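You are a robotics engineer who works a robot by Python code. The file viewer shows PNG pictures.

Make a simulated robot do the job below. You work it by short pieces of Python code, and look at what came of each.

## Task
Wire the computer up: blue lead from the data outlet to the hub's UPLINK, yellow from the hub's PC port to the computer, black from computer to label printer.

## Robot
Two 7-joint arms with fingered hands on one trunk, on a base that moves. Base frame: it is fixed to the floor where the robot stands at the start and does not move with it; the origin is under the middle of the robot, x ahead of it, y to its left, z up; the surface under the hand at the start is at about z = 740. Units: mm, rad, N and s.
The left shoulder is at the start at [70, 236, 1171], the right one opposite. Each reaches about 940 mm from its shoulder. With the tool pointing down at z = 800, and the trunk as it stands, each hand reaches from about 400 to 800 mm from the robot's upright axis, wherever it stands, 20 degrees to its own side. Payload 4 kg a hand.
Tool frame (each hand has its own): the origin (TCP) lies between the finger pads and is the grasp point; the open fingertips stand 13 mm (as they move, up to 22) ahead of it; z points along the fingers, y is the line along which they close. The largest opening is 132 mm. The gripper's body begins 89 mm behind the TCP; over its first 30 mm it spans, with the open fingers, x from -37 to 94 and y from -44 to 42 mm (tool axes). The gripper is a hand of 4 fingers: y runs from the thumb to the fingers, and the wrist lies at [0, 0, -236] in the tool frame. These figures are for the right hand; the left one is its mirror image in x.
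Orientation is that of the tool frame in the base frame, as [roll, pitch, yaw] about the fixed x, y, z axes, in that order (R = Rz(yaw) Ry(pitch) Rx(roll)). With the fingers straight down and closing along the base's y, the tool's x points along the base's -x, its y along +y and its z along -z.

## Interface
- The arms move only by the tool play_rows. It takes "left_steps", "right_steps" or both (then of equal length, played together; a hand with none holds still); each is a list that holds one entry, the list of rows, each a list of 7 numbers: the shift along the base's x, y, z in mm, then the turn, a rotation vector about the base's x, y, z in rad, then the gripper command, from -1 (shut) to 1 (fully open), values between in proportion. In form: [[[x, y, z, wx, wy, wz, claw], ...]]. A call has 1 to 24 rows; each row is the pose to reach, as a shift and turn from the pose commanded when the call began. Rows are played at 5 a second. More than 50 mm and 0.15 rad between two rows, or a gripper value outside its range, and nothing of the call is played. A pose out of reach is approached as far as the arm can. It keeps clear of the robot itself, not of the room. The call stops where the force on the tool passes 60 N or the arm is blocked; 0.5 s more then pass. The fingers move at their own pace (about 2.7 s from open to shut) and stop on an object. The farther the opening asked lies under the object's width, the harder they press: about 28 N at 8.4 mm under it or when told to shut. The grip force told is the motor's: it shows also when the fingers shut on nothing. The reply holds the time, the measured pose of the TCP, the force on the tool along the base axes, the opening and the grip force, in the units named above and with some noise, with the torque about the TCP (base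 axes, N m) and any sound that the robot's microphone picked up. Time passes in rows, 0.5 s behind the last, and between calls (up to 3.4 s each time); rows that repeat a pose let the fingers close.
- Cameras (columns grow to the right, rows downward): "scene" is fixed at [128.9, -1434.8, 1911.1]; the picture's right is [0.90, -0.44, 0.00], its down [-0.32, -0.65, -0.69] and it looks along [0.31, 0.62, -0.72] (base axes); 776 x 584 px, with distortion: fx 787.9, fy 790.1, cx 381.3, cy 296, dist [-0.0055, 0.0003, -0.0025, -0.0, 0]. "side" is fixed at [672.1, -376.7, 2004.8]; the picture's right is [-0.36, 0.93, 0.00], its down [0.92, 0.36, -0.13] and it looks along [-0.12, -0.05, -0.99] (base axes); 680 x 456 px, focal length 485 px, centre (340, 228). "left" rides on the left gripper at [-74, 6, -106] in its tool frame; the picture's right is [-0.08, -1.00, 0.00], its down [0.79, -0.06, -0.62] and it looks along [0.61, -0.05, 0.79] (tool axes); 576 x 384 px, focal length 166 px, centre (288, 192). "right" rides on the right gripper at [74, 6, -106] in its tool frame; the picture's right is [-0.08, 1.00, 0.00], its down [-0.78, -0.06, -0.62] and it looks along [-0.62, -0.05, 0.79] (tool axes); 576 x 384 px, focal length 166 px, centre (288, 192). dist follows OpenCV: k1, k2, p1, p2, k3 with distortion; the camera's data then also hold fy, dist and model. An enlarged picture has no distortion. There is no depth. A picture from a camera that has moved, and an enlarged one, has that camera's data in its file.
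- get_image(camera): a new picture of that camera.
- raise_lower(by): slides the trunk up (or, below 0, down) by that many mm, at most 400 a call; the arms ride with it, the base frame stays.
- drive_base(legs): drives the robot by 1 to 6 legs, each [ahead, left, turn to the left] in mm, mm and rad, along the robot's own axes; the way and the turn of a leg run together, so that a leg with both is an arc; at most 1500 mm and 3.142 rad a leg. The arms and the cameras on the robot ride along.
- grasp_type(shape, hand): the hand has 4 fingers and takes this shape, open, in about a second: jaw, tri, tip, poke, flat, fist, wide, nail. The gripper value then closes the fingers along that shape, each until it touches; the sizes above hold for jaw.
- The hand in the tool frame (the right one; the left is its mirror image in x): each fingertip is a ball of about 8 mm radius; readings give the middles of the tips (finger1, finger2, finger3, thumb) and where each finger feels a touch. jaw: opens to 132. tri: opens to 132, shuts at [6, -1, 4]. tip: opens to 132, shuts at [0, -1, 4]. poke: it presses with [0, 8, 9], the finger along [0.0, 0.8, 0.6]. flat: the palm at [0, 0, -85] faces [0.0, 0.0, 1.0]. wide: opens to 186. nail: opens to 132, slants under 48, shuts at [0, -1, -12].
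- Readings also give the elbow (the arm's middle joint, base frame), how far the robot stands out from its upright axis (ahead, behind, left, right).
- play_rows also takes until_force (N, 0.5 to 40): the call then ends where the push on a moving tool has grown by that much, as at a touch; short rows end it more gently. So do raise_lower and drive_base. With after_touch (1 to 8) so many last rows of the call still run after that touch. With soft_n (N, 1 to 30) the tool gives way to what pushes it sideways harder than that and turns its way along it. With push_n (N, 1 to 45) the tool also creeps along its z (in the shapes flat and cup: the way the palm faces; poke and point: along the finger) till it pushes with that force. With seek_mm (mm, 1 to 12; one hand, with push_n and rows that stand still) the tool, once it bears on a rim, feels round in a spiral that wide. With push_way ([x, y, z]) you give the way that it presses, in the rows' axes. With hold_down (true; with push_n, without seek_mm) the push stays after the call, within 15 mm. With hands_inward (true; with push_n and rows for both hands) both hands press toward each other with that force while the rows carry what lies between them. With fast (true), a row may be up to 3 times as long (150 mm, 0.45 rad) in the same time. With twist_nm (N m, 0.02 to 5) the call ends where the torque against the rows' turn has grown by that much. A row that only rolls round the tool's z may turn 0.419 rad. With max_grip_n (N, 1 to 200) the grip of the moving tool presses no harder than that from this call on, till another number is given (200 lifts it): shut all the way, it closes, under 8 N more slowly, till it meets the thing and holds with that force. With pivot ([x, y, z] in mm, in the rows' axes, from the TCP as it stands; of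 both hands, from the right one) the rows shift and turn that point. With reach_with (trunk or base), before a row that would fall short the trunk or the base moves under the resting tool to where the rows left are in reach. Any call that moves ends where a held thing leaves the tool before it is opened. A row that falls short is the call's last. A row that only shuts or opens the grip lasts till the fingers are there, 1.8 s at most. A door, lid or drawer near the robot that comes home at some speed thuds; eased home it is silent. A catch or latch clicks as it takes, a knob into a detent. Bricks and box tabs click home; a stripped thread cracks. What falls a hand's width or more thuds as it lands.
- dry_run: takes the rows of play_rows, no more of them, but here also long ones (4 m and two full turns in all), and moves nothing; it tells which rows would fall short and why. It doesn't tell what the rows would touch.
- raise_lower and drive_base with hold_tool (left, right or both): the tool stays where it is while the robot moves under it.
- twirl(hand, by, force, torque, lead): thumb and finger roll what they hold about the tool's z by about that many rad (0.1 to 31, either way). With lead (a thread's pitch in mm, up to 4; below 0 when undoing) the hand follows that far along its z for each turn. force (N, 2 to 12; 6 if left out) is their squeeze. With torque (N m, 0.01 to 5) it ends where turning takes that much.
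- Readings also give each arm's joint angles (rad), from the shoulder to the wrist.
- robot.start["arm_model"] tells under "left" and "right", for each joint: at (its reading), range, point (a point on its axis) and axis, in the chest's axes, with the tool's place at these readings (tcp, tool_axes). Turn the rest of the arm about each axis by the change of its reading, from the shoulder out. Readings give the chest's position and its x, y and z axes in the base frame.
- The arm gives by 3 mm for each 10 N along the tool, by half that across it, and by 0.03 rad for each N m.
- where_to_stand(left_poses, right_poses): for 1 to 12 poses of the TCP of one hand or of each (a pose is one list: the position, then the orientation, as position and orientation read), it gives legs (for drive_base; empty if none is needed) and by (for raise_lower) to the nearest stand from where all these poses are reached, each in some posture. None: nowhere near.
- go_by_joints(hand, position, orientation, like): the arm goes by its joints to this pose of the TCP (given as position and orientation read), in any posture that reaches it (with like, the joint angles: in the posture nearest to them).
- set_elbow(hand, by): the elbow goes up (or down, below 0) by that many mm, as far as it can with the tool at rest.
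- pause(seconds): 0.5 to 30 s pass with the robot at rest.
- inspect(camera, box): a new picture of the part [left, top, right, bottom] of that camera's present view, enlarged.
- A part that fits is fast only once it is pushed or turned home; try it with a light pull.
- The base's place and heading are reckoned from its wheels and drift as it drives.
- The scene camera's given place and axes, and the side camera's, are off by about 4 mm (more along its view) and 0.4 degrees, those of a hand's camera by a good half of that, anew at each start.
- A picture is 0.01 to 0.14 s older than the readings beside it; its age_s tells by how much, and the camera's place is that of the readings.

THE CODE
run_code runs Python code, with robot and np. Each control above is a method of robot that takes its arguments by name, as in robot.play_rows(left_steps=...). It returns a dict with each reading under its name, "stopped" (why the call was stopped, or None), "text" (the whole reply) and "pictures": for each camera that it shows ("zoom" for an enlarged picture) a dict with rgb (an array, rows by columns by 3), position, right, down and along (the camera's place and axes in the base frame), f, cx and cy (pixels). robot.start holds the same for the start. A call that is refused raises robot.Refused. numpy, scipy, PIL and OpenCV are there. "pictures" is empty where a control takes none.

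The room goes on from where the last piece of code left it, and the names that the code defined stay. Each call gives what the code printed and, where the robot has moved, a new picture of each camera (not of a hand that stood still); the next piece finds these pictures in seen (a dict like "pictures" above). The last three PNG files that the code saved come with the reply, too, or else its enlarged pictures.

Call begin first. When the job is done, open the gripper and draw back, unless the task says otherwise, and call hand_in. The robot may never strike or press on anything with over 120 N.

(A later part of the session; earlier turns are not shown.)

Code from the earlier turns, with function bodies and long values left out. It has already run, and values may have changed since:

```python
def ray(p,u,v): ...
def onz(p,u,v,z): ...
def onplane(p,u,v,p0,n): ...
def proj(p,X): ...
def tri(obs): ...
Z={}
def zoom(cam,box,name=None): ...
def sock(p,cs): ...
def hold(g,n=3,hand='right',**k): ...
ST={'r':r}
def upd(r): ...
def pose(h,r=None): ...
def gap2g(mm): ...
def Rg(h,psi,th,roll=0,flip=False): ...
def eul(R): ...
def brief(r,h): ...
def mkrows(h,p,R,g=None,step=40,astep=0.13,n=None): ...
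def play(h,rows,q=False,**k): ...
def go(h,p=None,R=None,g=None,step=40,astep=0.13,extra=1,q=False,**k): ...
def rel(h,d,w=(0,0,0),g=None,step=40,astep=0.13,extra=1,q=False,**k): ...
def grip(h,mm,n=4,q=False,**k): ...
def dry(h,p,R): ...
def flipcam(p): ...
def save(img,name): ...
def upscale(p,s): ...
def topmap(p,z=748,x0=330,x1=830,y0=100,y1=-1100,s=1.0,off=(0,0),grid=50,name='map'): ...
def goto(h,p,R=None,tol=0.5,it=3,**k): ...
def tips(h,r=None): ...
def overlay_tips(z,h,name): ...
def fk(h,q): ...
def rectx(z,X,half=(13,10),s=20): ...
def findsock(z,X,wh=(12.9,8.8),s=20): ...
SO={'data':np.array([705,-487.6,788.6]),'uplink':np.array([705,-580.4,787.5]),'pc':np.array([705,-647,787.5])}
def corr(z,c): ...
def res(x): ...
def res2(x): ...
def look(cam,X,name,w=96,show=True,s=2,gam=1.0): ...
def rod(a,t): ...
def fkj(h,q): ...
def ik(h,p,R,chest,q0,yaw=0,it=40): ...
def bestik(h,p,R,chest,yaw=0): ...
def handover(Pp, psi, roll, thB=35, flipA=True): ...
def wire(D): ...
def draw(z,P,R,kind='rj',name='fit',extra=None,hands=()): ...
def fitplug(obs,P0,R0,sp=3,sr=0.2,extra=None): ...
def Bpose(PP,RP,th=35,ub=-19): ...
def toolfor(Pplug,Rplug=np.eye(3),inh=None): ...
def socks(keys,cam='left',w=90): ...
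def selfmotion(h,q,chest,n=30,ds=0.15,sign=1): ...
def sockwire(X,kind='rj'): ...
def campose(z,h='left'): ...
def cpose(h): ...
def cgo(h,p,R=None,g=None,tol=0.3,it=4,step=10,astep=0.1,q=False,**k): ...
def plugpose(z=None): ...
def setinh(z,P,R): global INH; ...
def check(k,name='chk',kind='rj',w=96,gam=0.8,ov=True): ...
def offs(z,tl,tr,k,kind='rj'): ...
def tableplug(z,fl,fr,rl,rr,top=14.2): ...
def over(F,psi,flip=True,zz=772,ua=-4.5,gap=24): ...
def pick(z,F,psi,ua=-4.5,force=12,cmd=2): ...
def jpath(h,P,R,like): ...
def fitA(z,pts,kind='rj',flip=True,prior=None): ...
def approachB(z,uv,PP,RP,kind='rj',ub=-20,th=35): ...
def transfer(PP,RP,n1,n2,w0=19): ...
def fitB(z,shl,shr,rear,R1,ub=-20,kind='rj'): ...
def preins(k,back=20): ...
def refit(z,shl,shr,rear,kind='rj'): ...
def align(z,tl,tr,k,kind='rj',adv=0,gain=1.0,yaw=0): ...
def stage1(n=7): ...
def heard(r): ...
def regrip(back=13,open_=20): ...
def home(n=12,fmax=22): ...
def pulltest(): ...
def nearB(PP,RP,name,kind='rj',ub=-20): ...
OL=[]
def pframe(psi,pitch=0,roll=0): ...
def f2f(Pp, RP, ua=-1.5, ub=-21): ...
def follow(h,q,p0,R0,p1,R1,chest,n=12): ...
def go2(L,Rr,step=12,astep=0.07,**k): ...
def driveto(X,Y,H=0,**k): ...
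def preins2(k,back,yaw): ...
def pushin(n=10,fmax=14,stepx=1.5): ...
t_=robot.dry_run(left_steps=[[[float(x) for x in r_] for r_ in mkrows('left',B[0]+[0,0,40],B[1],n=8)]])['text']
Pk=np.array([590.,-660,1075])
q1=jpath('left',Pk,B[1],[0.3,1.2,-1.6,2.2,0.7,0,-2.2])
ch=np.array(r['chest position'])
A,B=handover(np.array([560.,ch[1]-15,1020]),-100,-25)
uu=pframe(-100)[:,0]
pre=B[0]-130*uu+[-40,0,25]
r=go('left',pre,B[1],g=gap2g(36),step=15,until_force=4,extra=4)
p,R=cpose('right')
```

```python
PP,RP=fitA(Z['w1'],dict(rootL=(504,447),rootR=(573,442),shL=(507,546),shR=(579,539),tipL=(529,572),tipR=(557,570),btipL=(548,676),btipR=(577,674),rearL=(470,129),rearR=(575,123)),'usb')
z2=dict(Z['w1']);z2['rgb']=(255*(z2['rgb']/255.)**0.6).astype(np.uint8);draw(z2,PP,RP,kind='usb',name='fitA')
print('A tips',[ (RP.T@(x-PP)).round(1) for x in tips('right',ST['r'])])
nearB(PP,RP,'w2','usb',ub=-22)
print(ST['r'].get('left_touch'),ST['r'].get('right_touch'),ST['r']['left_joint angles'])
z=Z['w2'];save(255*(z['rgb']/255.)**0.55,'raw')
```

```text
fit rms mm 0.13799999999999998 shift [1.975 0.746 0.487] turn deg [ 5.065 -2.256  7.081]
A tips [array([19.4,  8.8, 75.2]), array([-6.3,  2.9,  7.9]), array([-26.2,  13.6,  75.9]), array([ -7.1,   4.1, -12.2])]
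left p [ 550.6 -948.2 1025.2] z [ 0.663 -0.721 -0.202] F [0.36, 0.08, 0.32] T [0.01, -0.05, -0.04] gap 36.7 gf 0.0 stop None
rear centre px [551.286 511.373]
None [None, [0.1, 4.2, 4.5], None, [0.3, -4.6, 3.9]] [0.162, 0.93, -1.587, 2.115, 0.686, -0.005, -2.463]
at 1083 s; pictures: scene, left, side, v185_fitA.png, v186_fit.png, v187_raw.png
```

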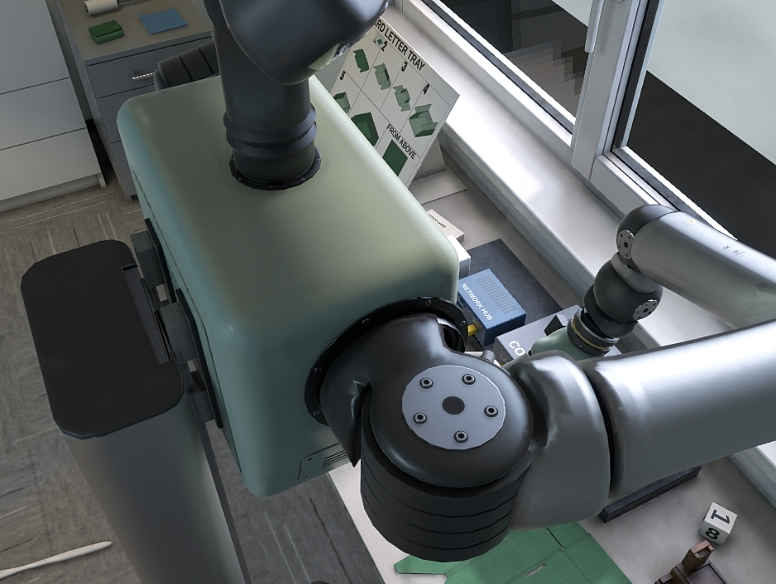

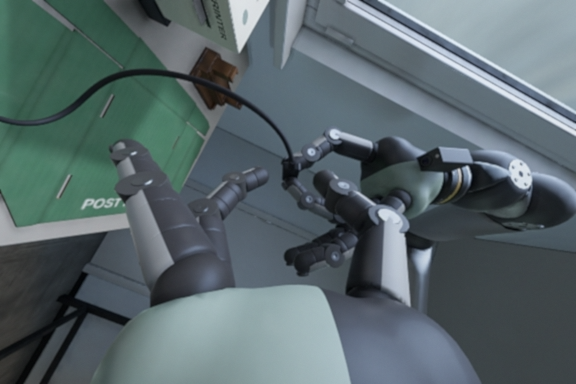

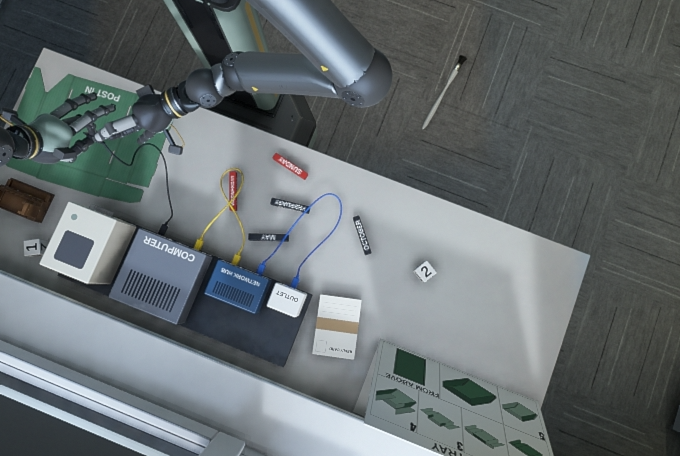

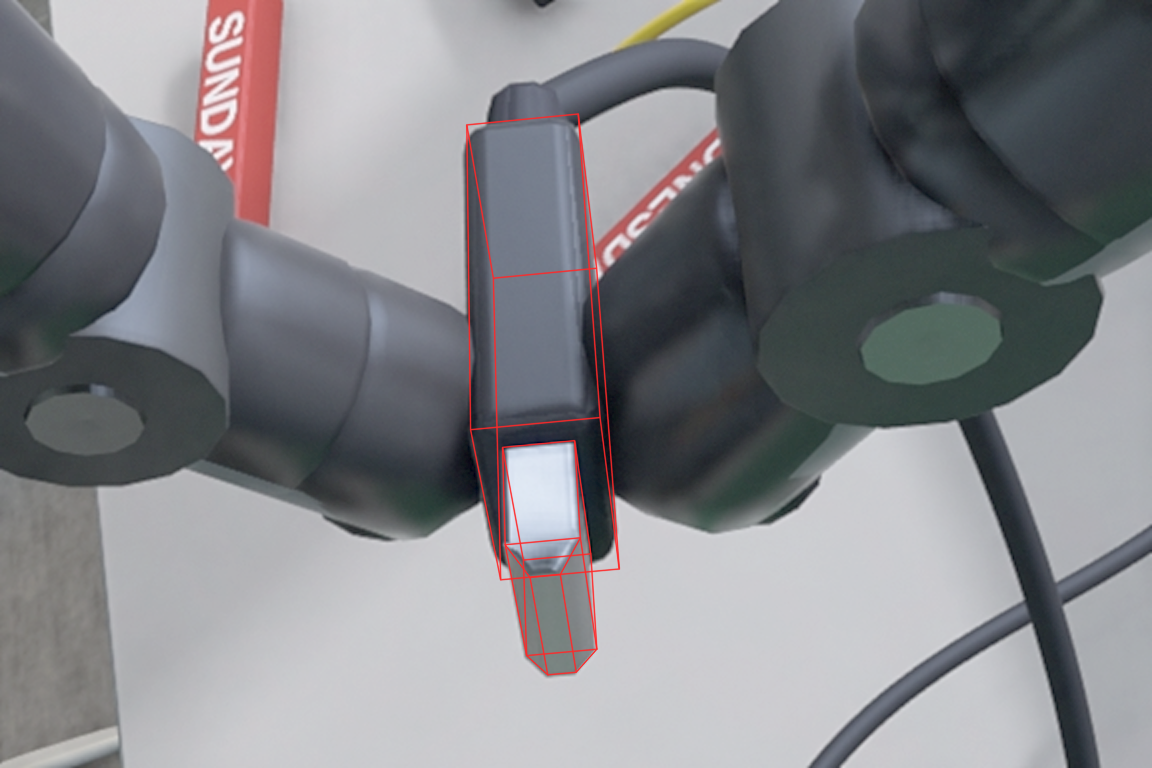

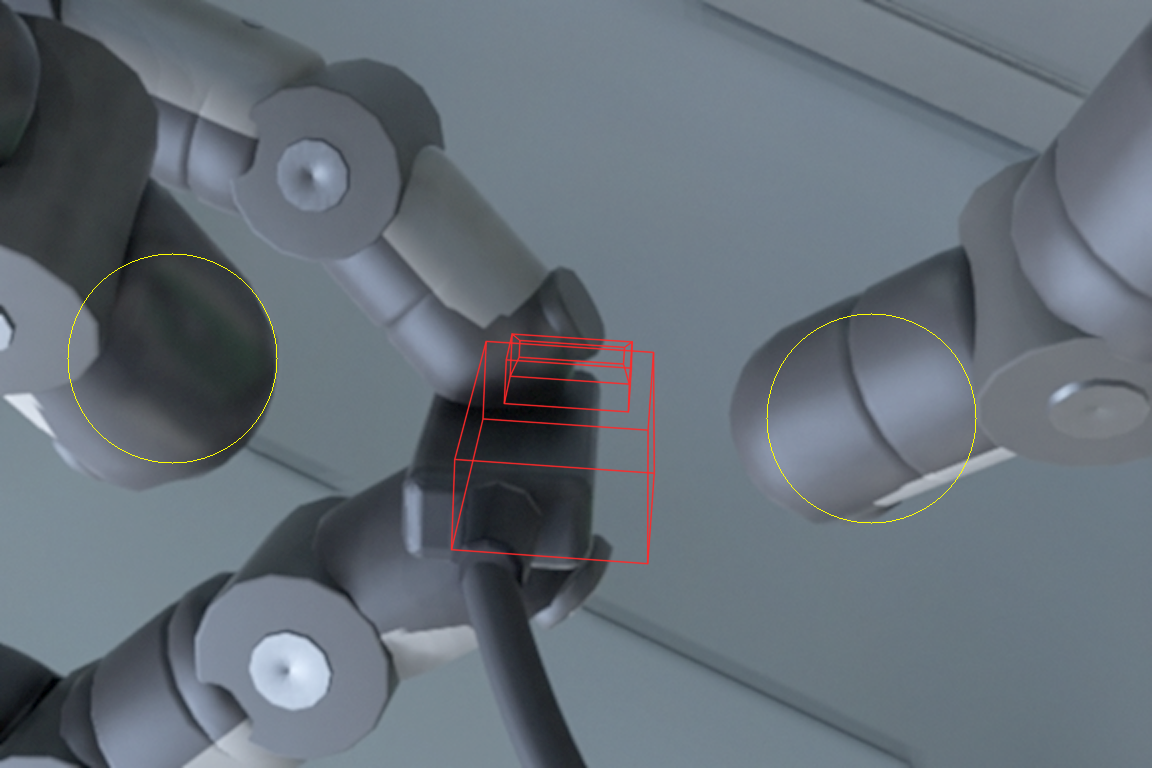

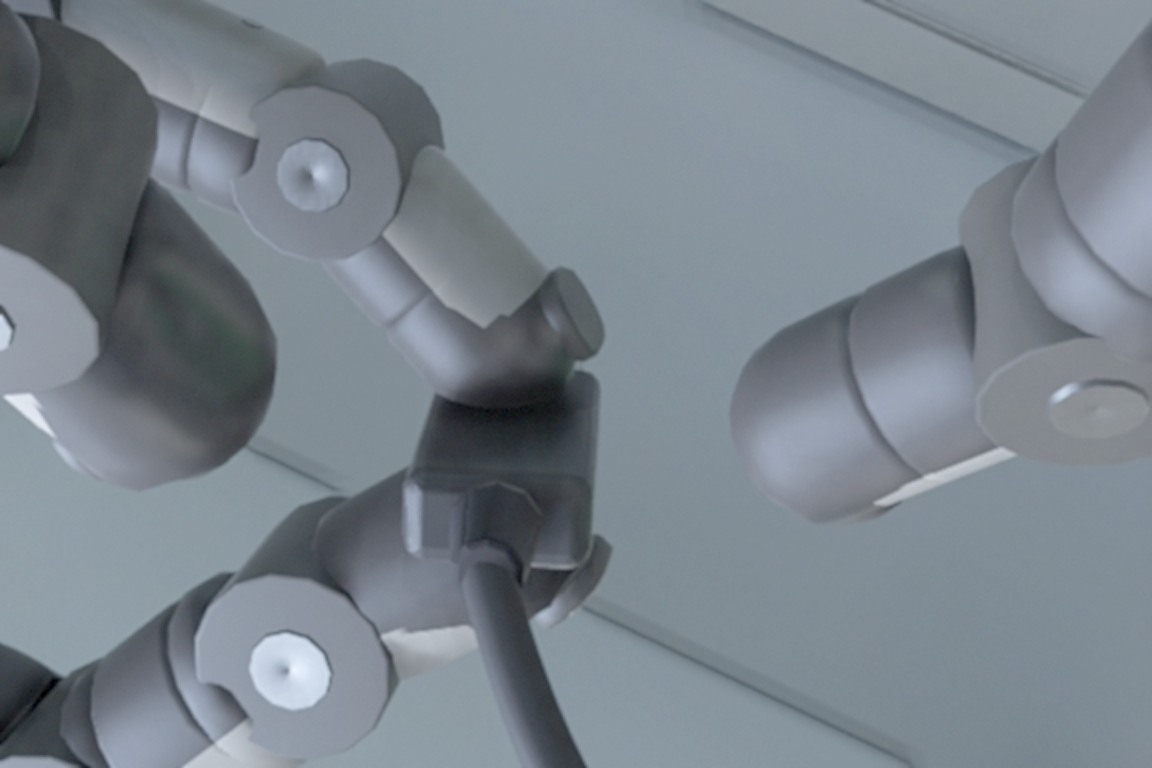

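```python
PPl=approachB(Z['w2'],(497,521),PP,RP,'usb',ub=-22)
r=grip('left',21,n=5);print(r.get('left_touch'),r.get('right_touch'))
z=look('left',PPl,'w3',w=110,gam=0.55)
z=look('right',PP-10*RP[:,0],'w4',w=110,s=2,gam=0.55)
```

```text
shift uwt [-0.     4.348 -1.173]
left p [ 561.  -960.5 1022. ] z [ 0.665 -0.721 -0.195] F [-0.02, 0.06, -0.12] T [-0.04, 0.03, 0.0] gap 36.7 gf 0.1 stop None
None
left p [ 560.6 -960.2 1022.4] z [ 0.665 -0.721 -0.193] F [0.0, -0.02, -0.18] T [-0.01, 0.02, 0.01] gap 20.7 gf 0.1 stop None
None [None, [0.0, 4.6, 4.9], None, [0.4, -3.5, 3.5]]
at 1087 s; pictures: scene, left, side, v188_w3.png, v189_w4.png
```

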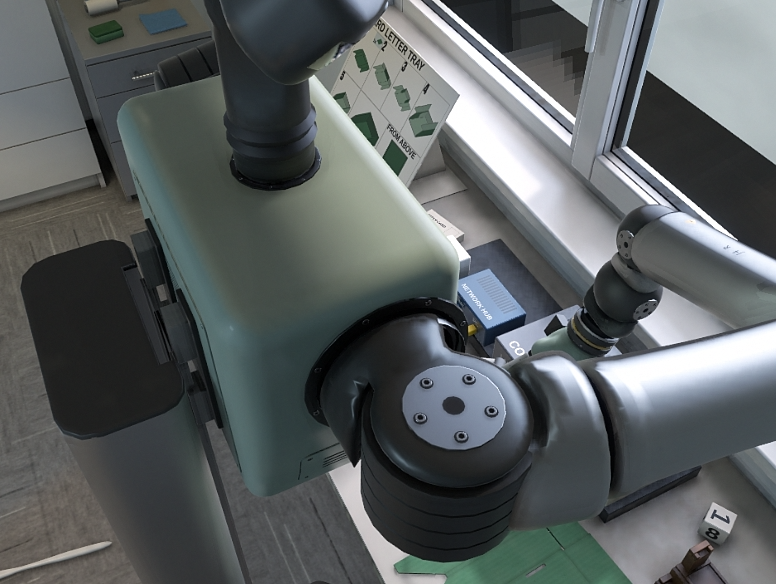

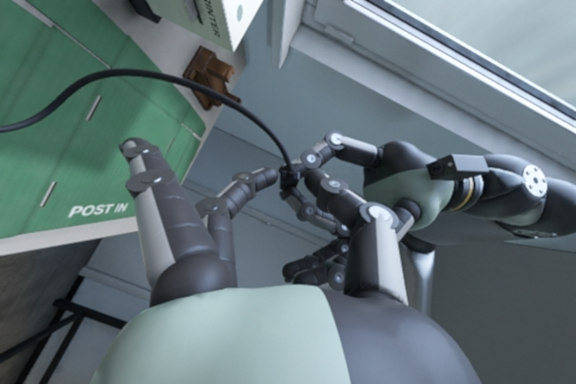

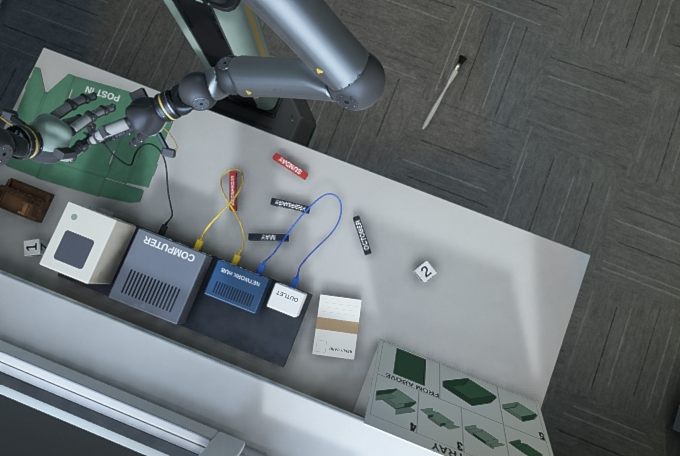

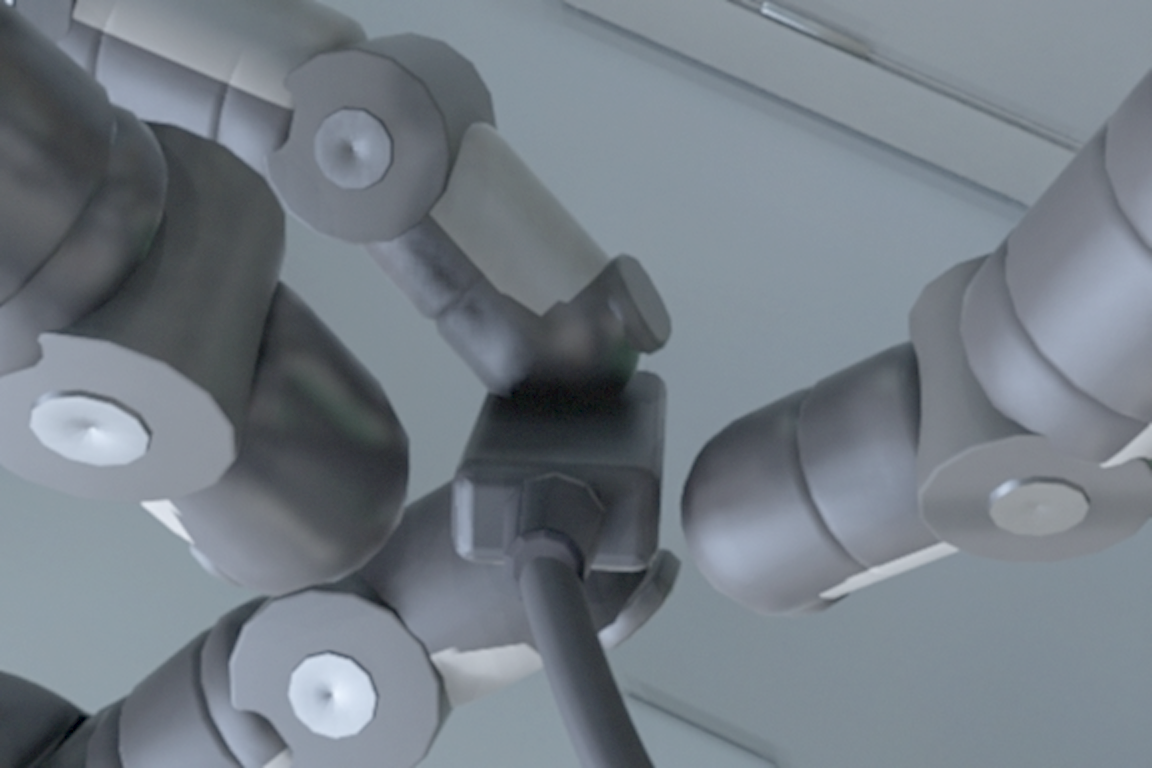

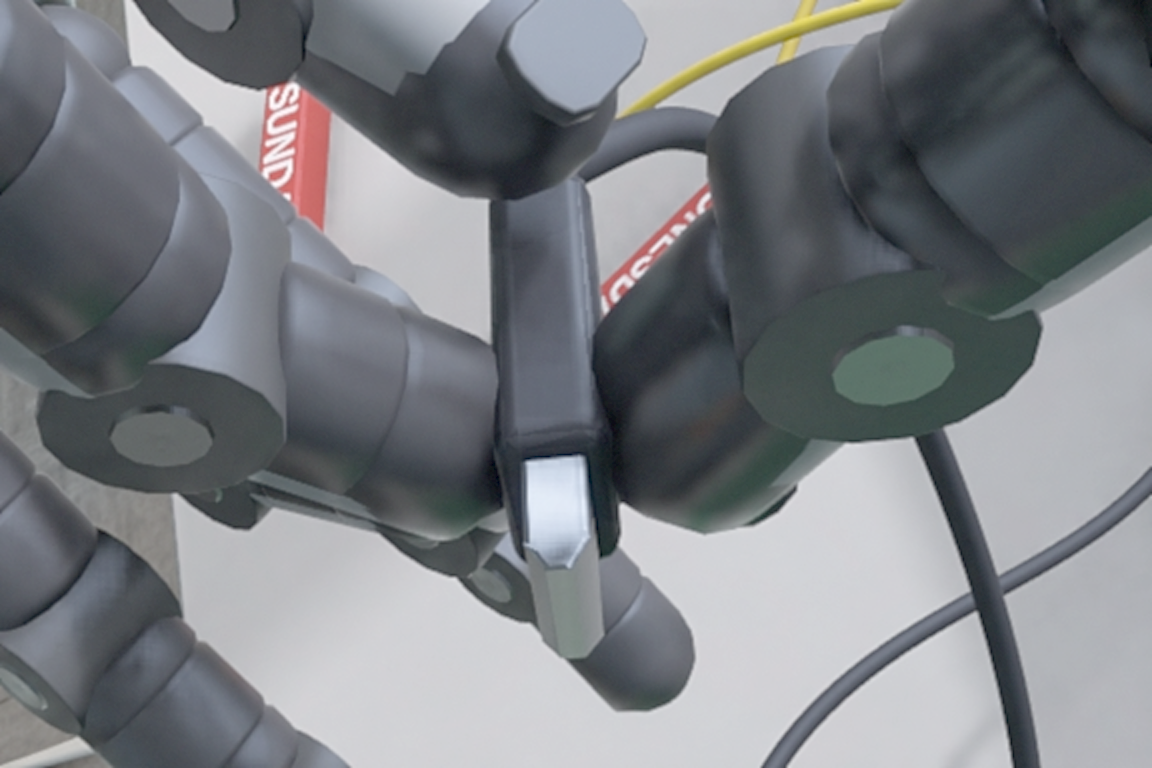

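```python
z=Z['w4']
P8,R8=fitA(z,dict(rootL=(523,461),rootR=(584,456),shL=(526,547),shR=(588,541),tipL=(545,569),tipR=(570,567),btipL=(561,659),btipR=(587,657)),'usb',prior=(PP,RP))
X=onplane(z,497,66,P8+20.9*R8[:,1],R8[:,1]);tb=R8.T@(X-P8);print('thumb ball',tb)
du=float(np.clip(-22.3-tb[0],0,4.5));print(du)
r=rel('left',RP@np.array([du,-0.8,0]),step=0.8,extra=3,until_force=2.5);print(r.get('left_touch'))
z=look('right',PP-10*RP[:,0],'w5',w=110,s=2,gam=0.55)
z=look('left',PPl,'w6',w=110,gam=0.55)
```

```text
fit rms mm 0.11000000000000001 shift [ 0.284 -0.464 -0.036] turn deg [ 0.425 -0.389  1.429]
thumb ball [-27.53   20.9     2.108]
4.5
left p [ 559.4 -965.5 1023.5] z [ 0.665 -0.721 -0.195] F [0.39, 0.29, 0.1] T [0.02, 0.01, -0.03] gap 20.3 gf 0.1 stop None
None
at 1089 s; pictures: scene, left, side, v190_w5.png, v191_w6.png
```

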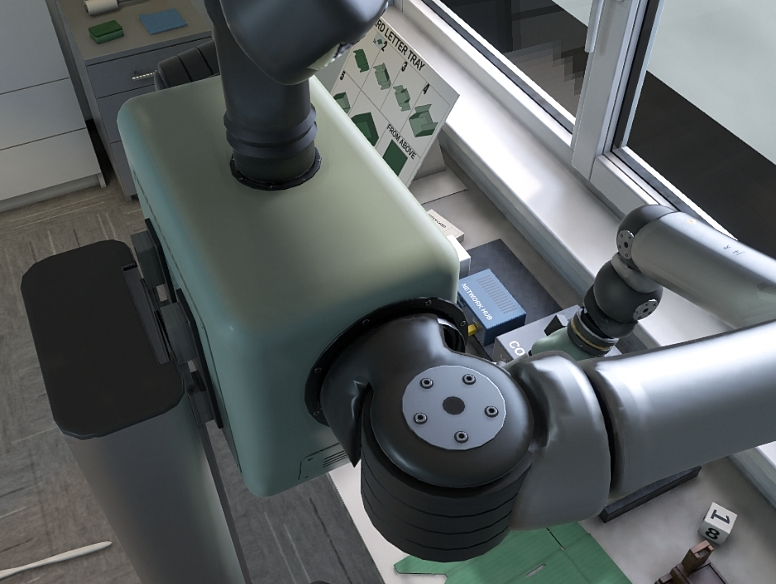

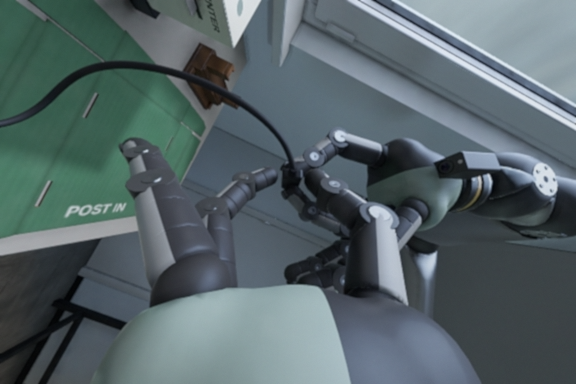

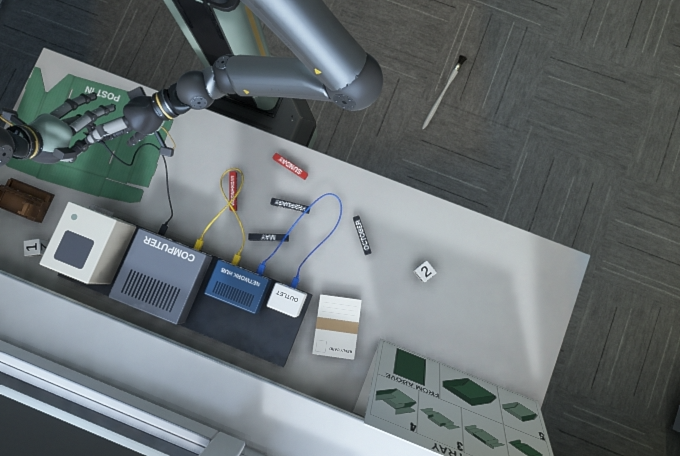

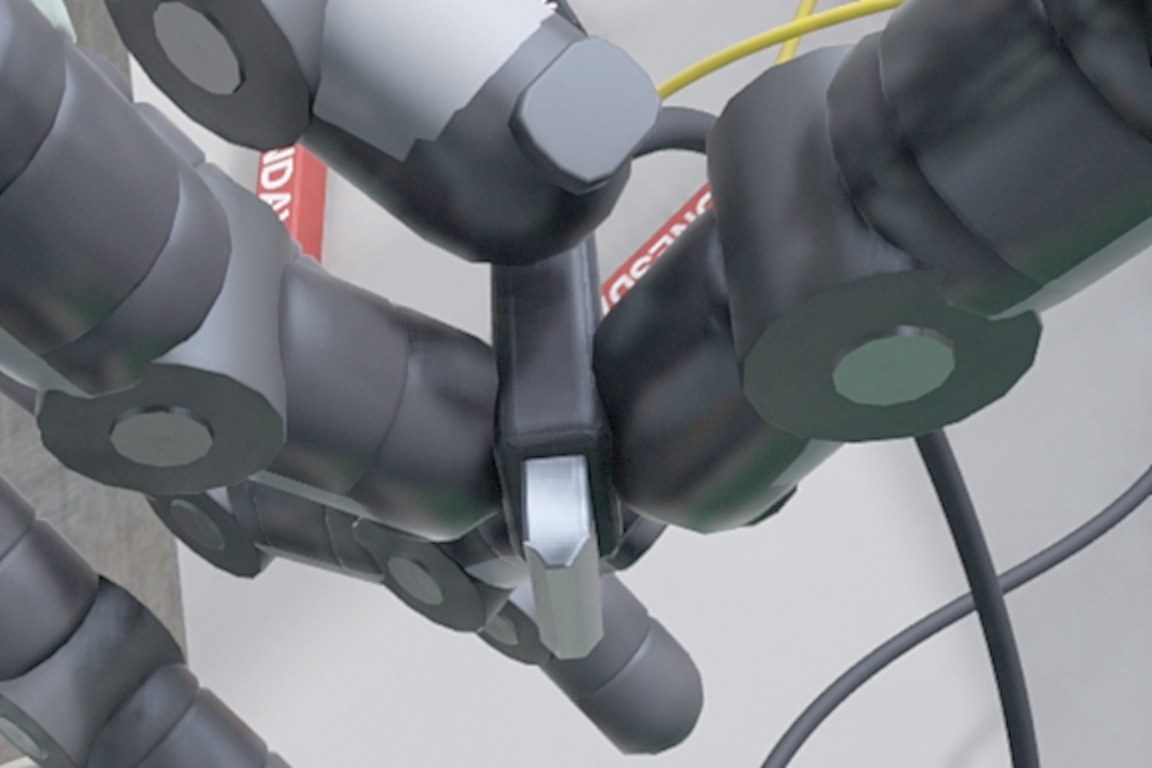

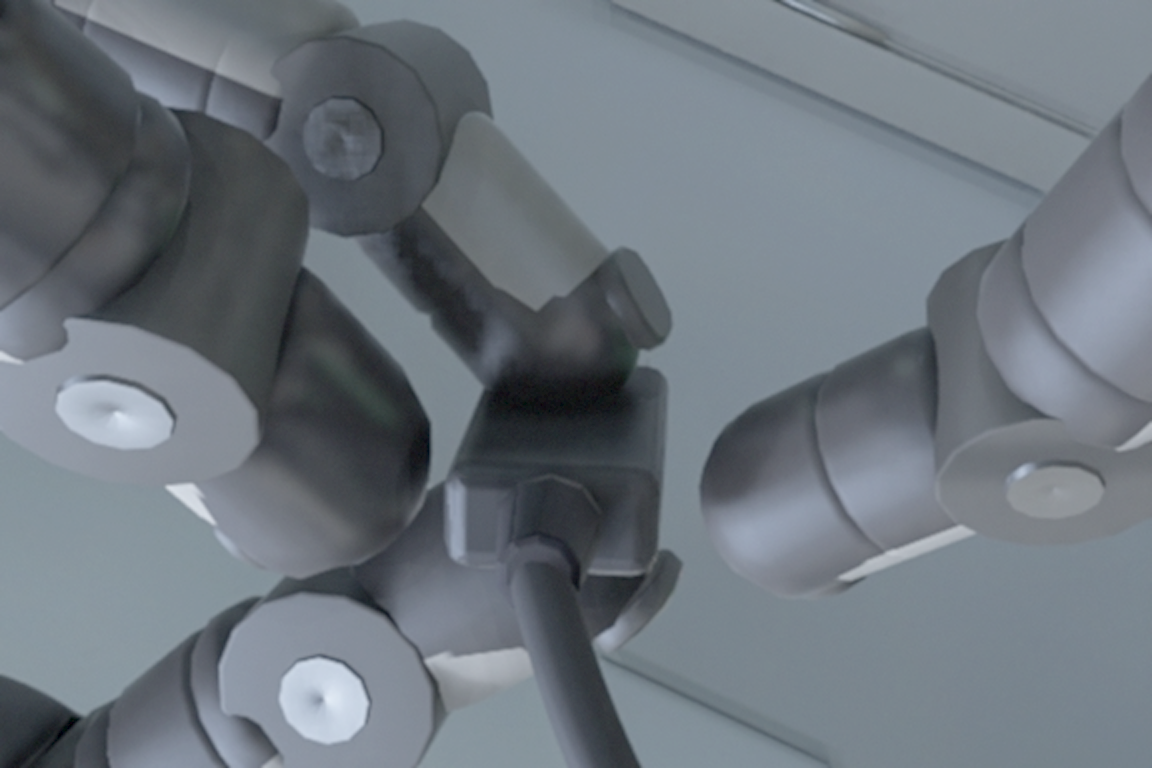

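```python
r=rel('left',RP@np.array([0,0.8,-1.2]),step=0.7,extra=3,until_force=2.5)
transfer(PP,RP,'w7','w8',w0=20)
for n in ('w7','w8'): save(255*(Z[n]['rgb']/255.)**0.55,n+'g')
print(ST['r']['left_grasp_force'],ST['r']['left_finger_gap'])
```

```text
left p [ 562.7 -964.6 1022.2] z [ 0.665 -0.721 -0.195] F [-0.15, 0.18, 0.02] T [-0.03, 0.0, 0.02] gap 20.3 gf 0.0 stop None
left p [ 562.6 -964.8 1022.1] z [ 0.665 -0.721 -0.195] F [0.15, -0.58, 0.02] T [0.03, 0.03, -0.01] gap 13.0 gf 7.8 stop None
[None, [-0.9, 8.3, 4.9], None, [0.6, -7.8, 2.4]] [0.01, 0.51, 0.65]
right p [ 564.3 -980.1 1028.2] z [-0.417  0.072 -0.906] F [-0.28, 0.31, 0.1] T [0.0, 0.0, 0.02] gap 28.3 gf 0.1 stop None
[None, [-1.1, 9.3, 5.1], None, [0.1, -6.9, 2.9]] 12.7 None
22.1 12.2
at 1100 s; pictures: scene, right, left, side, v193_w8.png, v194_w7g.png, v195_w8g.png
```

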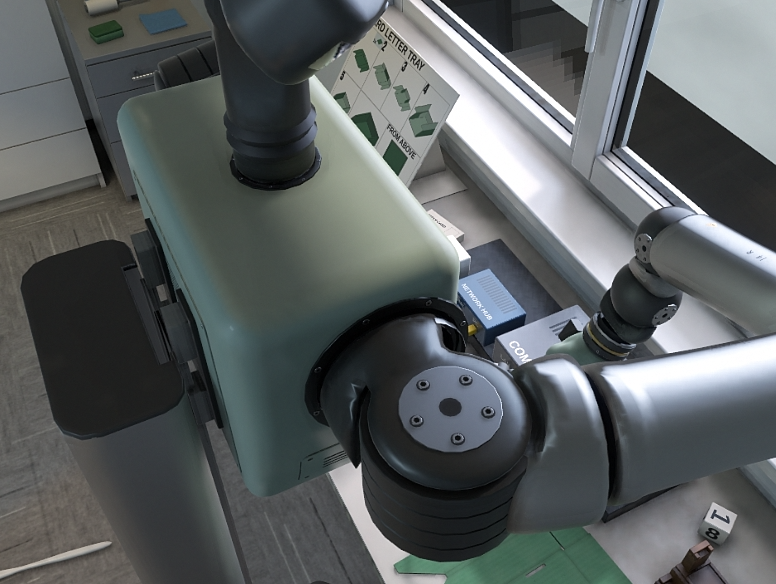

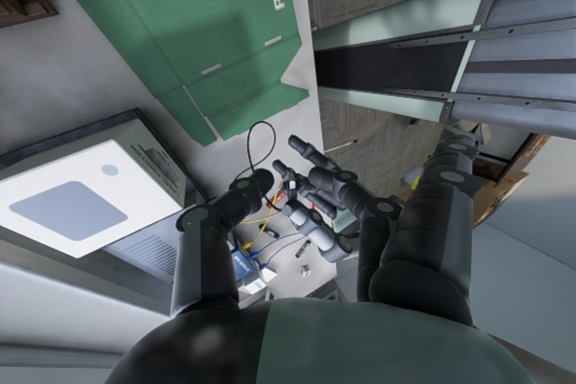

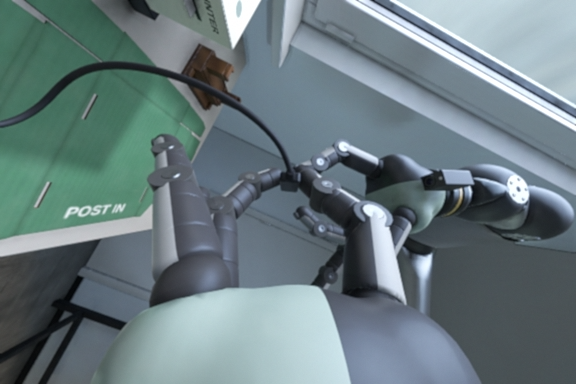

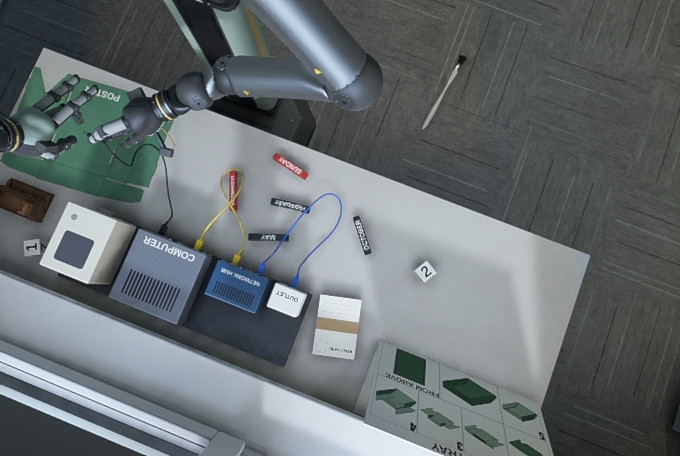

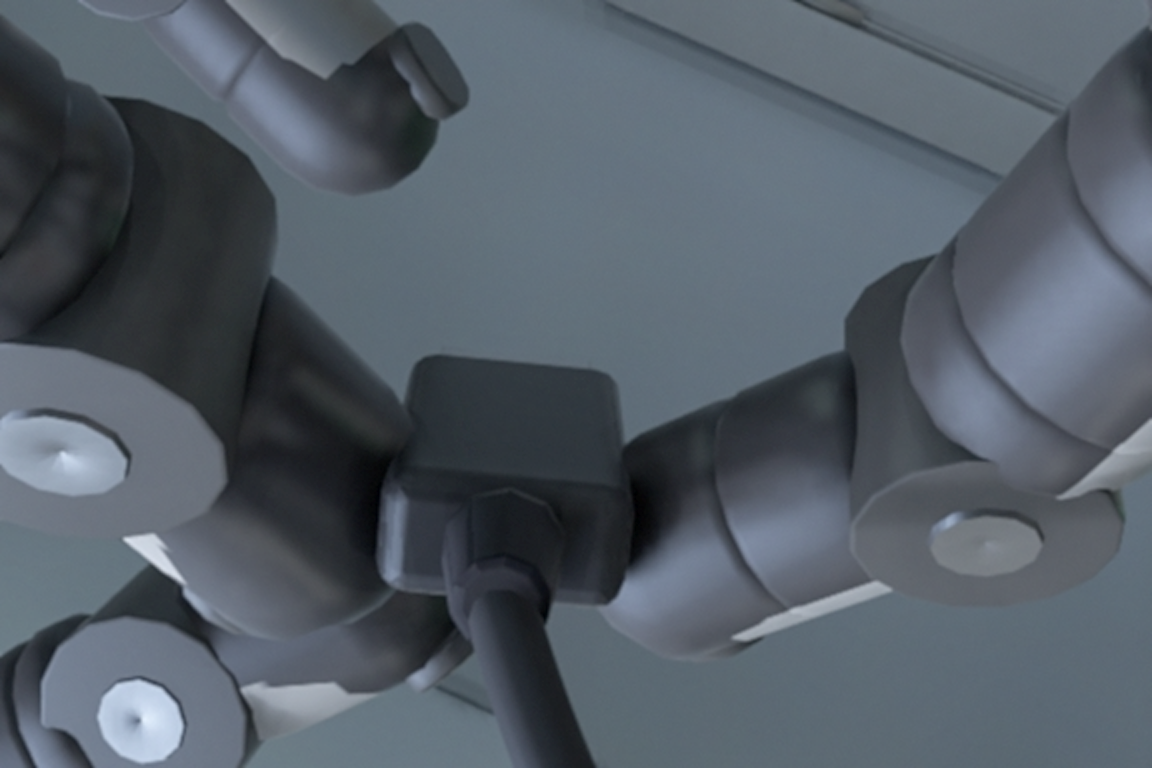

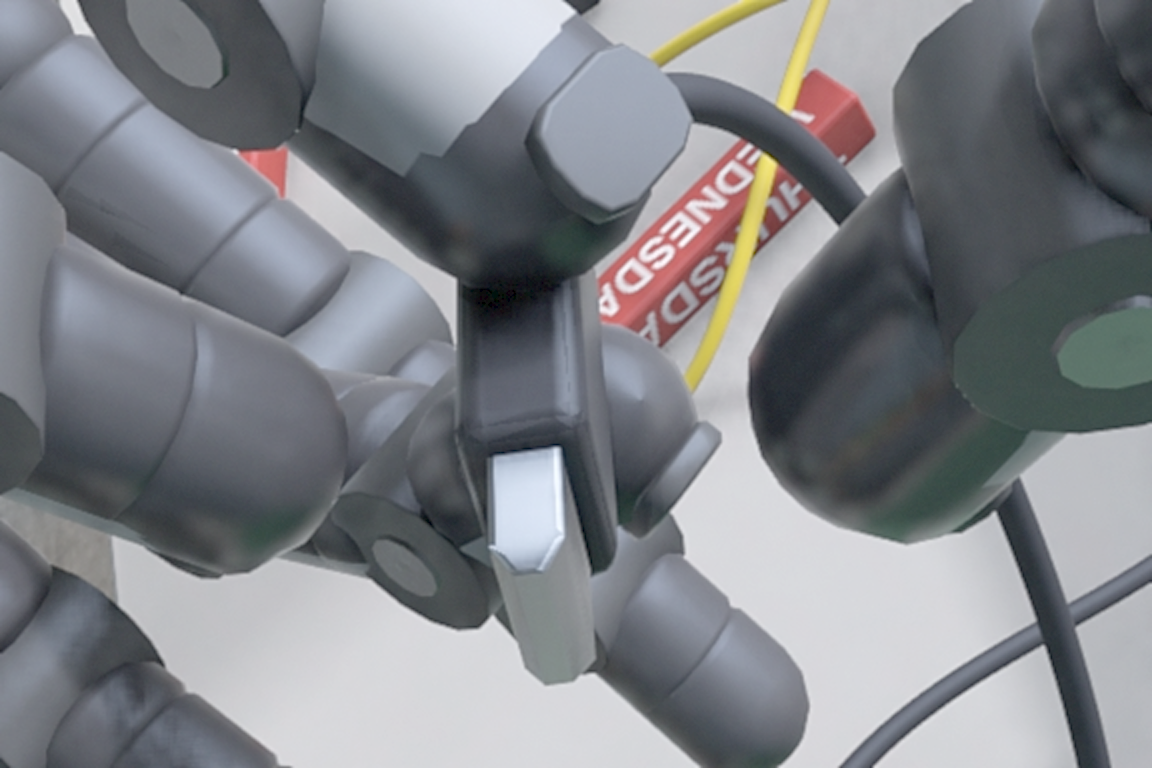

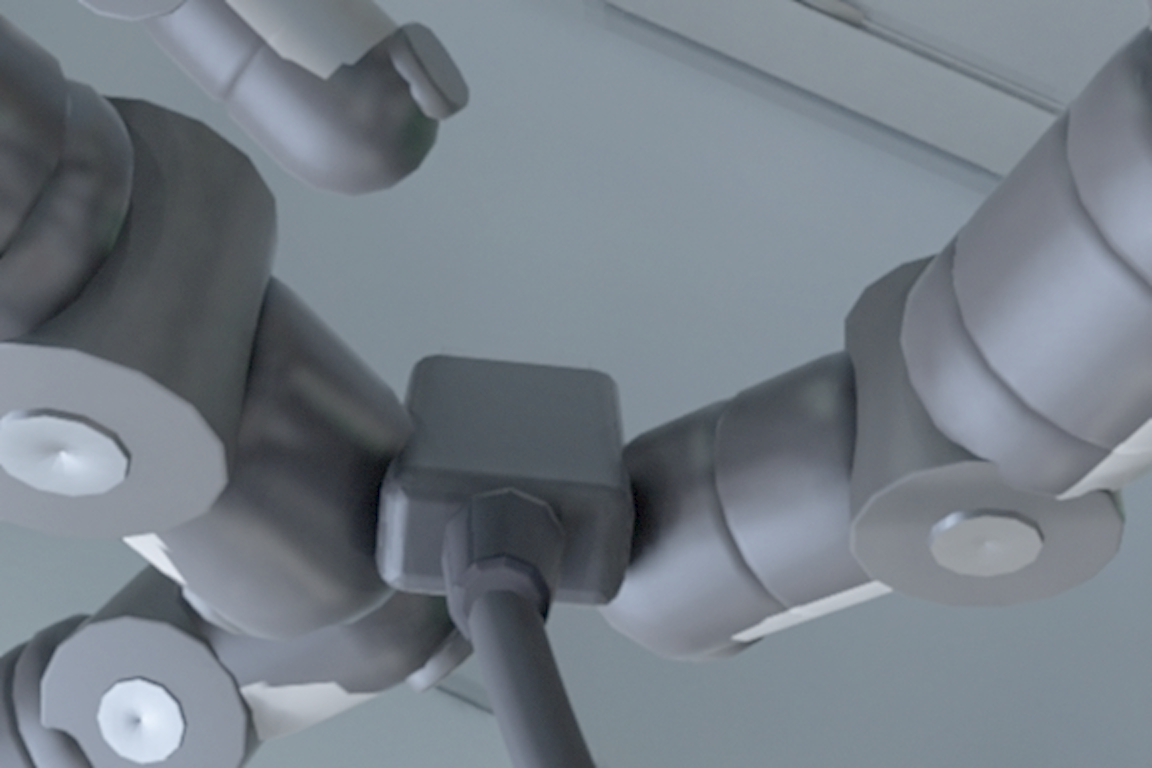

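```python
P1,R1=fitA(Z['w7'],dict(rootL=(491,455),rootR=(560,447),shL=(490,548),shR=(563,539),tipL=(514,574),tipR=(542,572),btipL=(545,685),btipR=(574,682)),'usb',prior=(P8,R8))
P2,R2=fitB(Z['w8'],(441,348),(590,361),(505,538),R1,ub=-21.5,kind='usb')
r=rel('right',[0,-80,40],step=15,until_force=4,q=True)
dry('right',[560,-1290,1090],Rg('right',85,0))
r=go('right',[560,-1290,1090],Rg('right',85,0),step=30,until_force=5)
pl,Rl=toolfor([625,-965,1015],pframe(-75,0,55))
r=go('left',pl,Rl,step=10,astep=0.07,until_force=3,q=True)
pl,Rl=toolfor([660,-975,965],pframe(0,0,0))
dry('left',pl,Rl)
r=go('left',pl,Rl,step=10,astep=0.07,until_force=3,extra=3);print(r['left_joint angles'],r.get('left_touch'))
z=look('left',SO['pusb']+[0,0,20],'w9',w=130,s=2,gam=0.7)
```

```text
fit rms mm 0.072 shift [-1.078  0.418  1.041] turn deg [ 3.811 -0.361  3.106]
fit rms mm 0.08600000000000001 shift [ 0.053  0.215 -0.448] turn deg [-0.197  1.753 -1.13 ]
INH [17.522 -1.834 16.625] 36.0
every row is in reach
right fingertips at the last pose, as now bent (base frame): [[458.0, -1303.0, 1099.0], [539.0, -1287.0, 1084.0], [460.0, -1257.0, 1101.0], [583.0, -1291.0, 1086.0]]
right p [  557.4 -1288.4  1088.4] z [-0.002  0.002 -1.   ] F [-0.3, -1.3, 0.0] T [0.03, 0.02, 0.0] gap 28.3 gf 0.0 stop None
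every row is in reach
left fingertips at the last pose, as now bent (base frame): [[613.0, -1061.0, 963.0], [639.0, -987.0, 967.0], [653.0, -1053.0, 986.0], [639.0, -960.0, 967.0]]
left p [ 636.6 -976.2  969.1] z [ 0.585 -0.083 -0.806] F [-0.05, 0.03, 0.44] T [0.03, -0.03, 0.04] gap 11.6 gf 22.2 stop None
[-0.14, -0.012, -0.942, 1.957, 1.267, -0.998, -2.056] [None, [0.3, 7.8, 4.4], None, [-0.3, -8.7, 3.5]]
at 1123 s; pictures: scene, right, left, side, v196_w9.png
```

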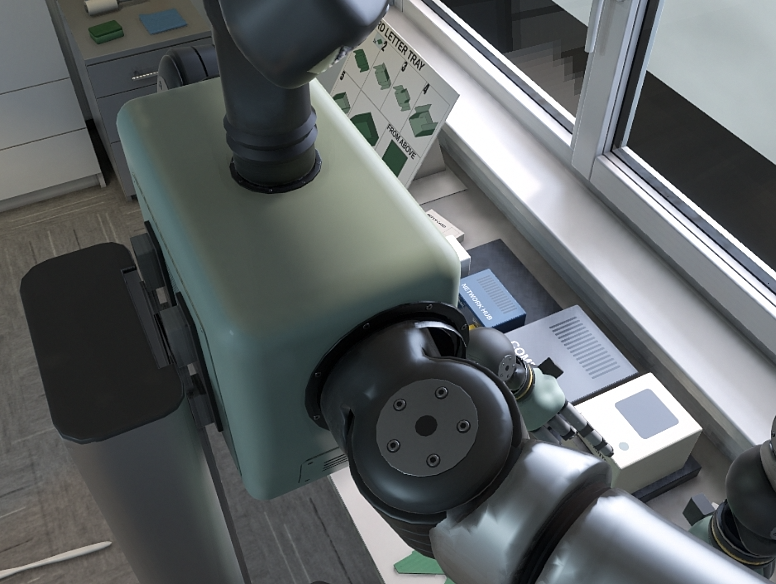

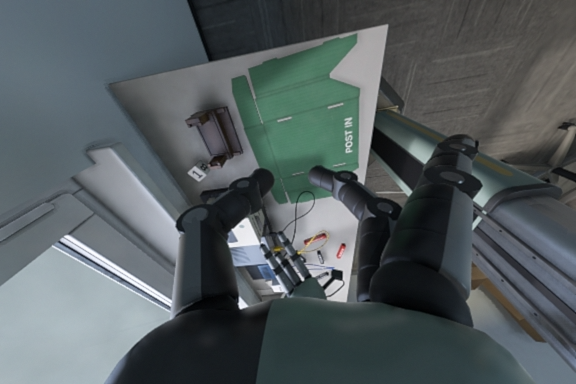

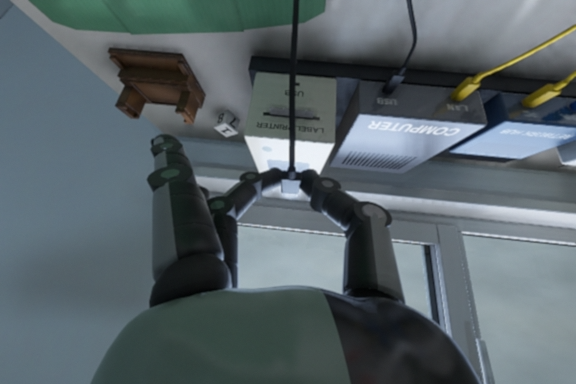

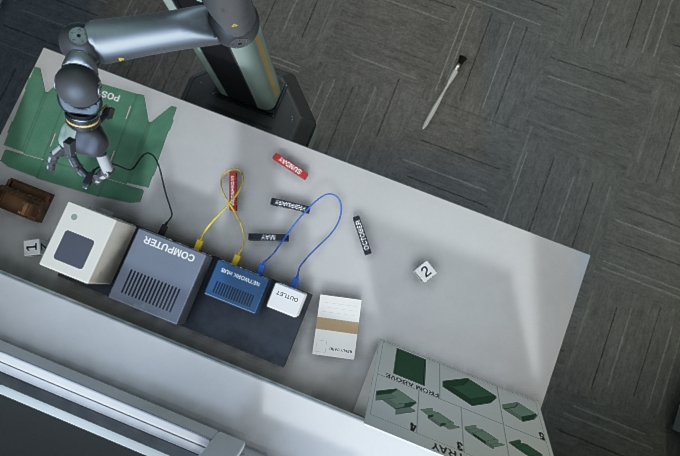

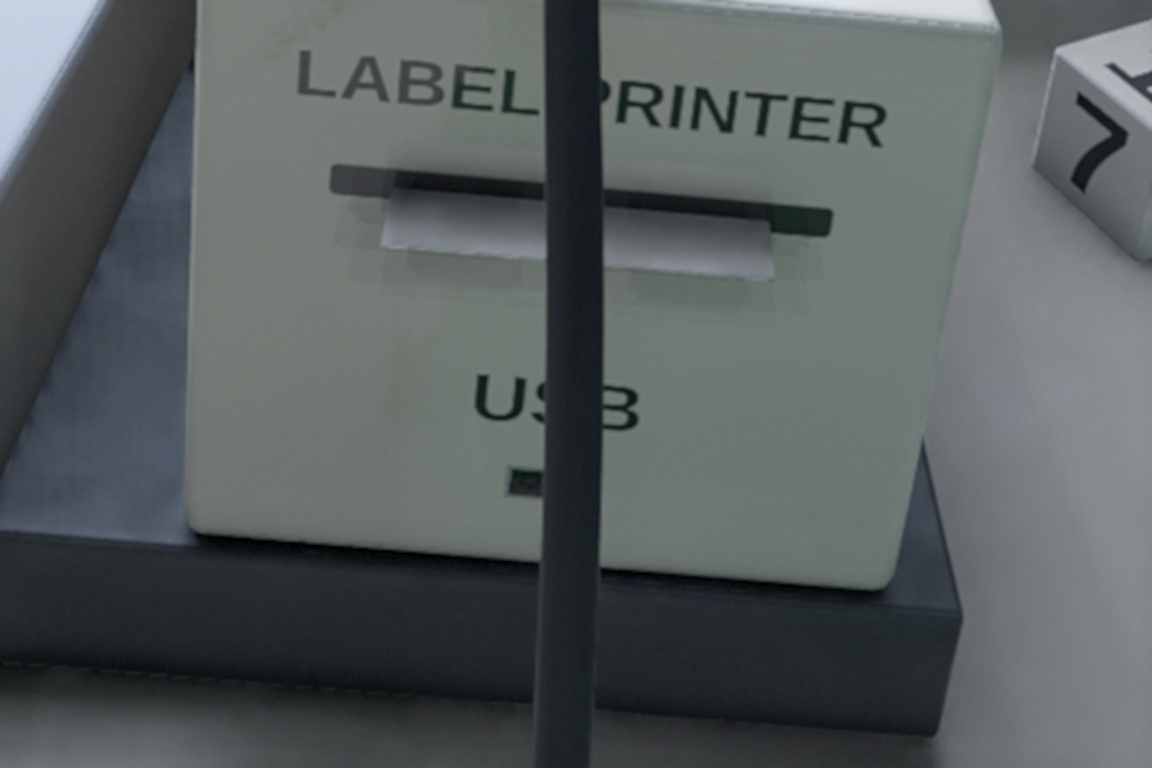

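```python
n0=len(OL)
r=rel('left',[0,-40,0],step=8,extra=3,until_force=3,q=True)
im0=socks(['pusb'])
r=upd(robot.raise_lower(by=-88,until_force=4));print(r['stopped'],r['chest position'])
r=rel('left',[0,0,0],extra=3)
im1=socks(['pusb'])
r=rel('left',[3,5,-40],step=6,extra=3,until_force=3)
im2=socks(['pusb']);save(np.hstack([im0,im1,im2]),'so')
z=check('pusb','x1',kind='usb',gam=0.7)
print(tri([(x['z'],*x['uv']) for x in OL[n0:] if x['k']=='pusb' and x['q']>0.2]),r['left_joint angles'])
```

```text
pusb [ 709.3   -985.198  788.042] [12.95  5.31] 0.42
None [216.6, -972.7, 1366.2]
left p [  636.3 -1016.6   881.1] z [ 0.586 -0.081 -0.806] F [0.08, -0.14, -0.19] T [-0.02, 0.02, 0.01] gap 11.6 gf 22.1 stop None
pusb [ 709.3   -986.209  788.868] [12.98  5.36] 0.58
left p [  638.9 -1010.2   840.5] z [ 0.586 -0.081 -0.806] F [-0.27, 0.06, -0.13] T [0.0, -0.02, -0.02] gap 11.6 gf 22.0 stop None
pusb [ 709.3   -985.828  787.443] [13.19  5.56] 0.4
red [(394, 282), (617, 306), (489, 572)] green [(-4, 747), (-8, 816)]
plug [  663.609 -1011.032   836.65 ] axes [ 0.304  0.152 -0.265] socket [ 709.3 -986.5  788.8]
(array([ 710.154, -985.615,  787.456]), array([0.61 , 0.779, 0.416])) [-0.152, -0.058, -0.93, 1.782, 1.068, -0.911, -1.843]
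at 1135 s; pictures: scene, right, left, side, v197_so.png, v198_x1.png
```

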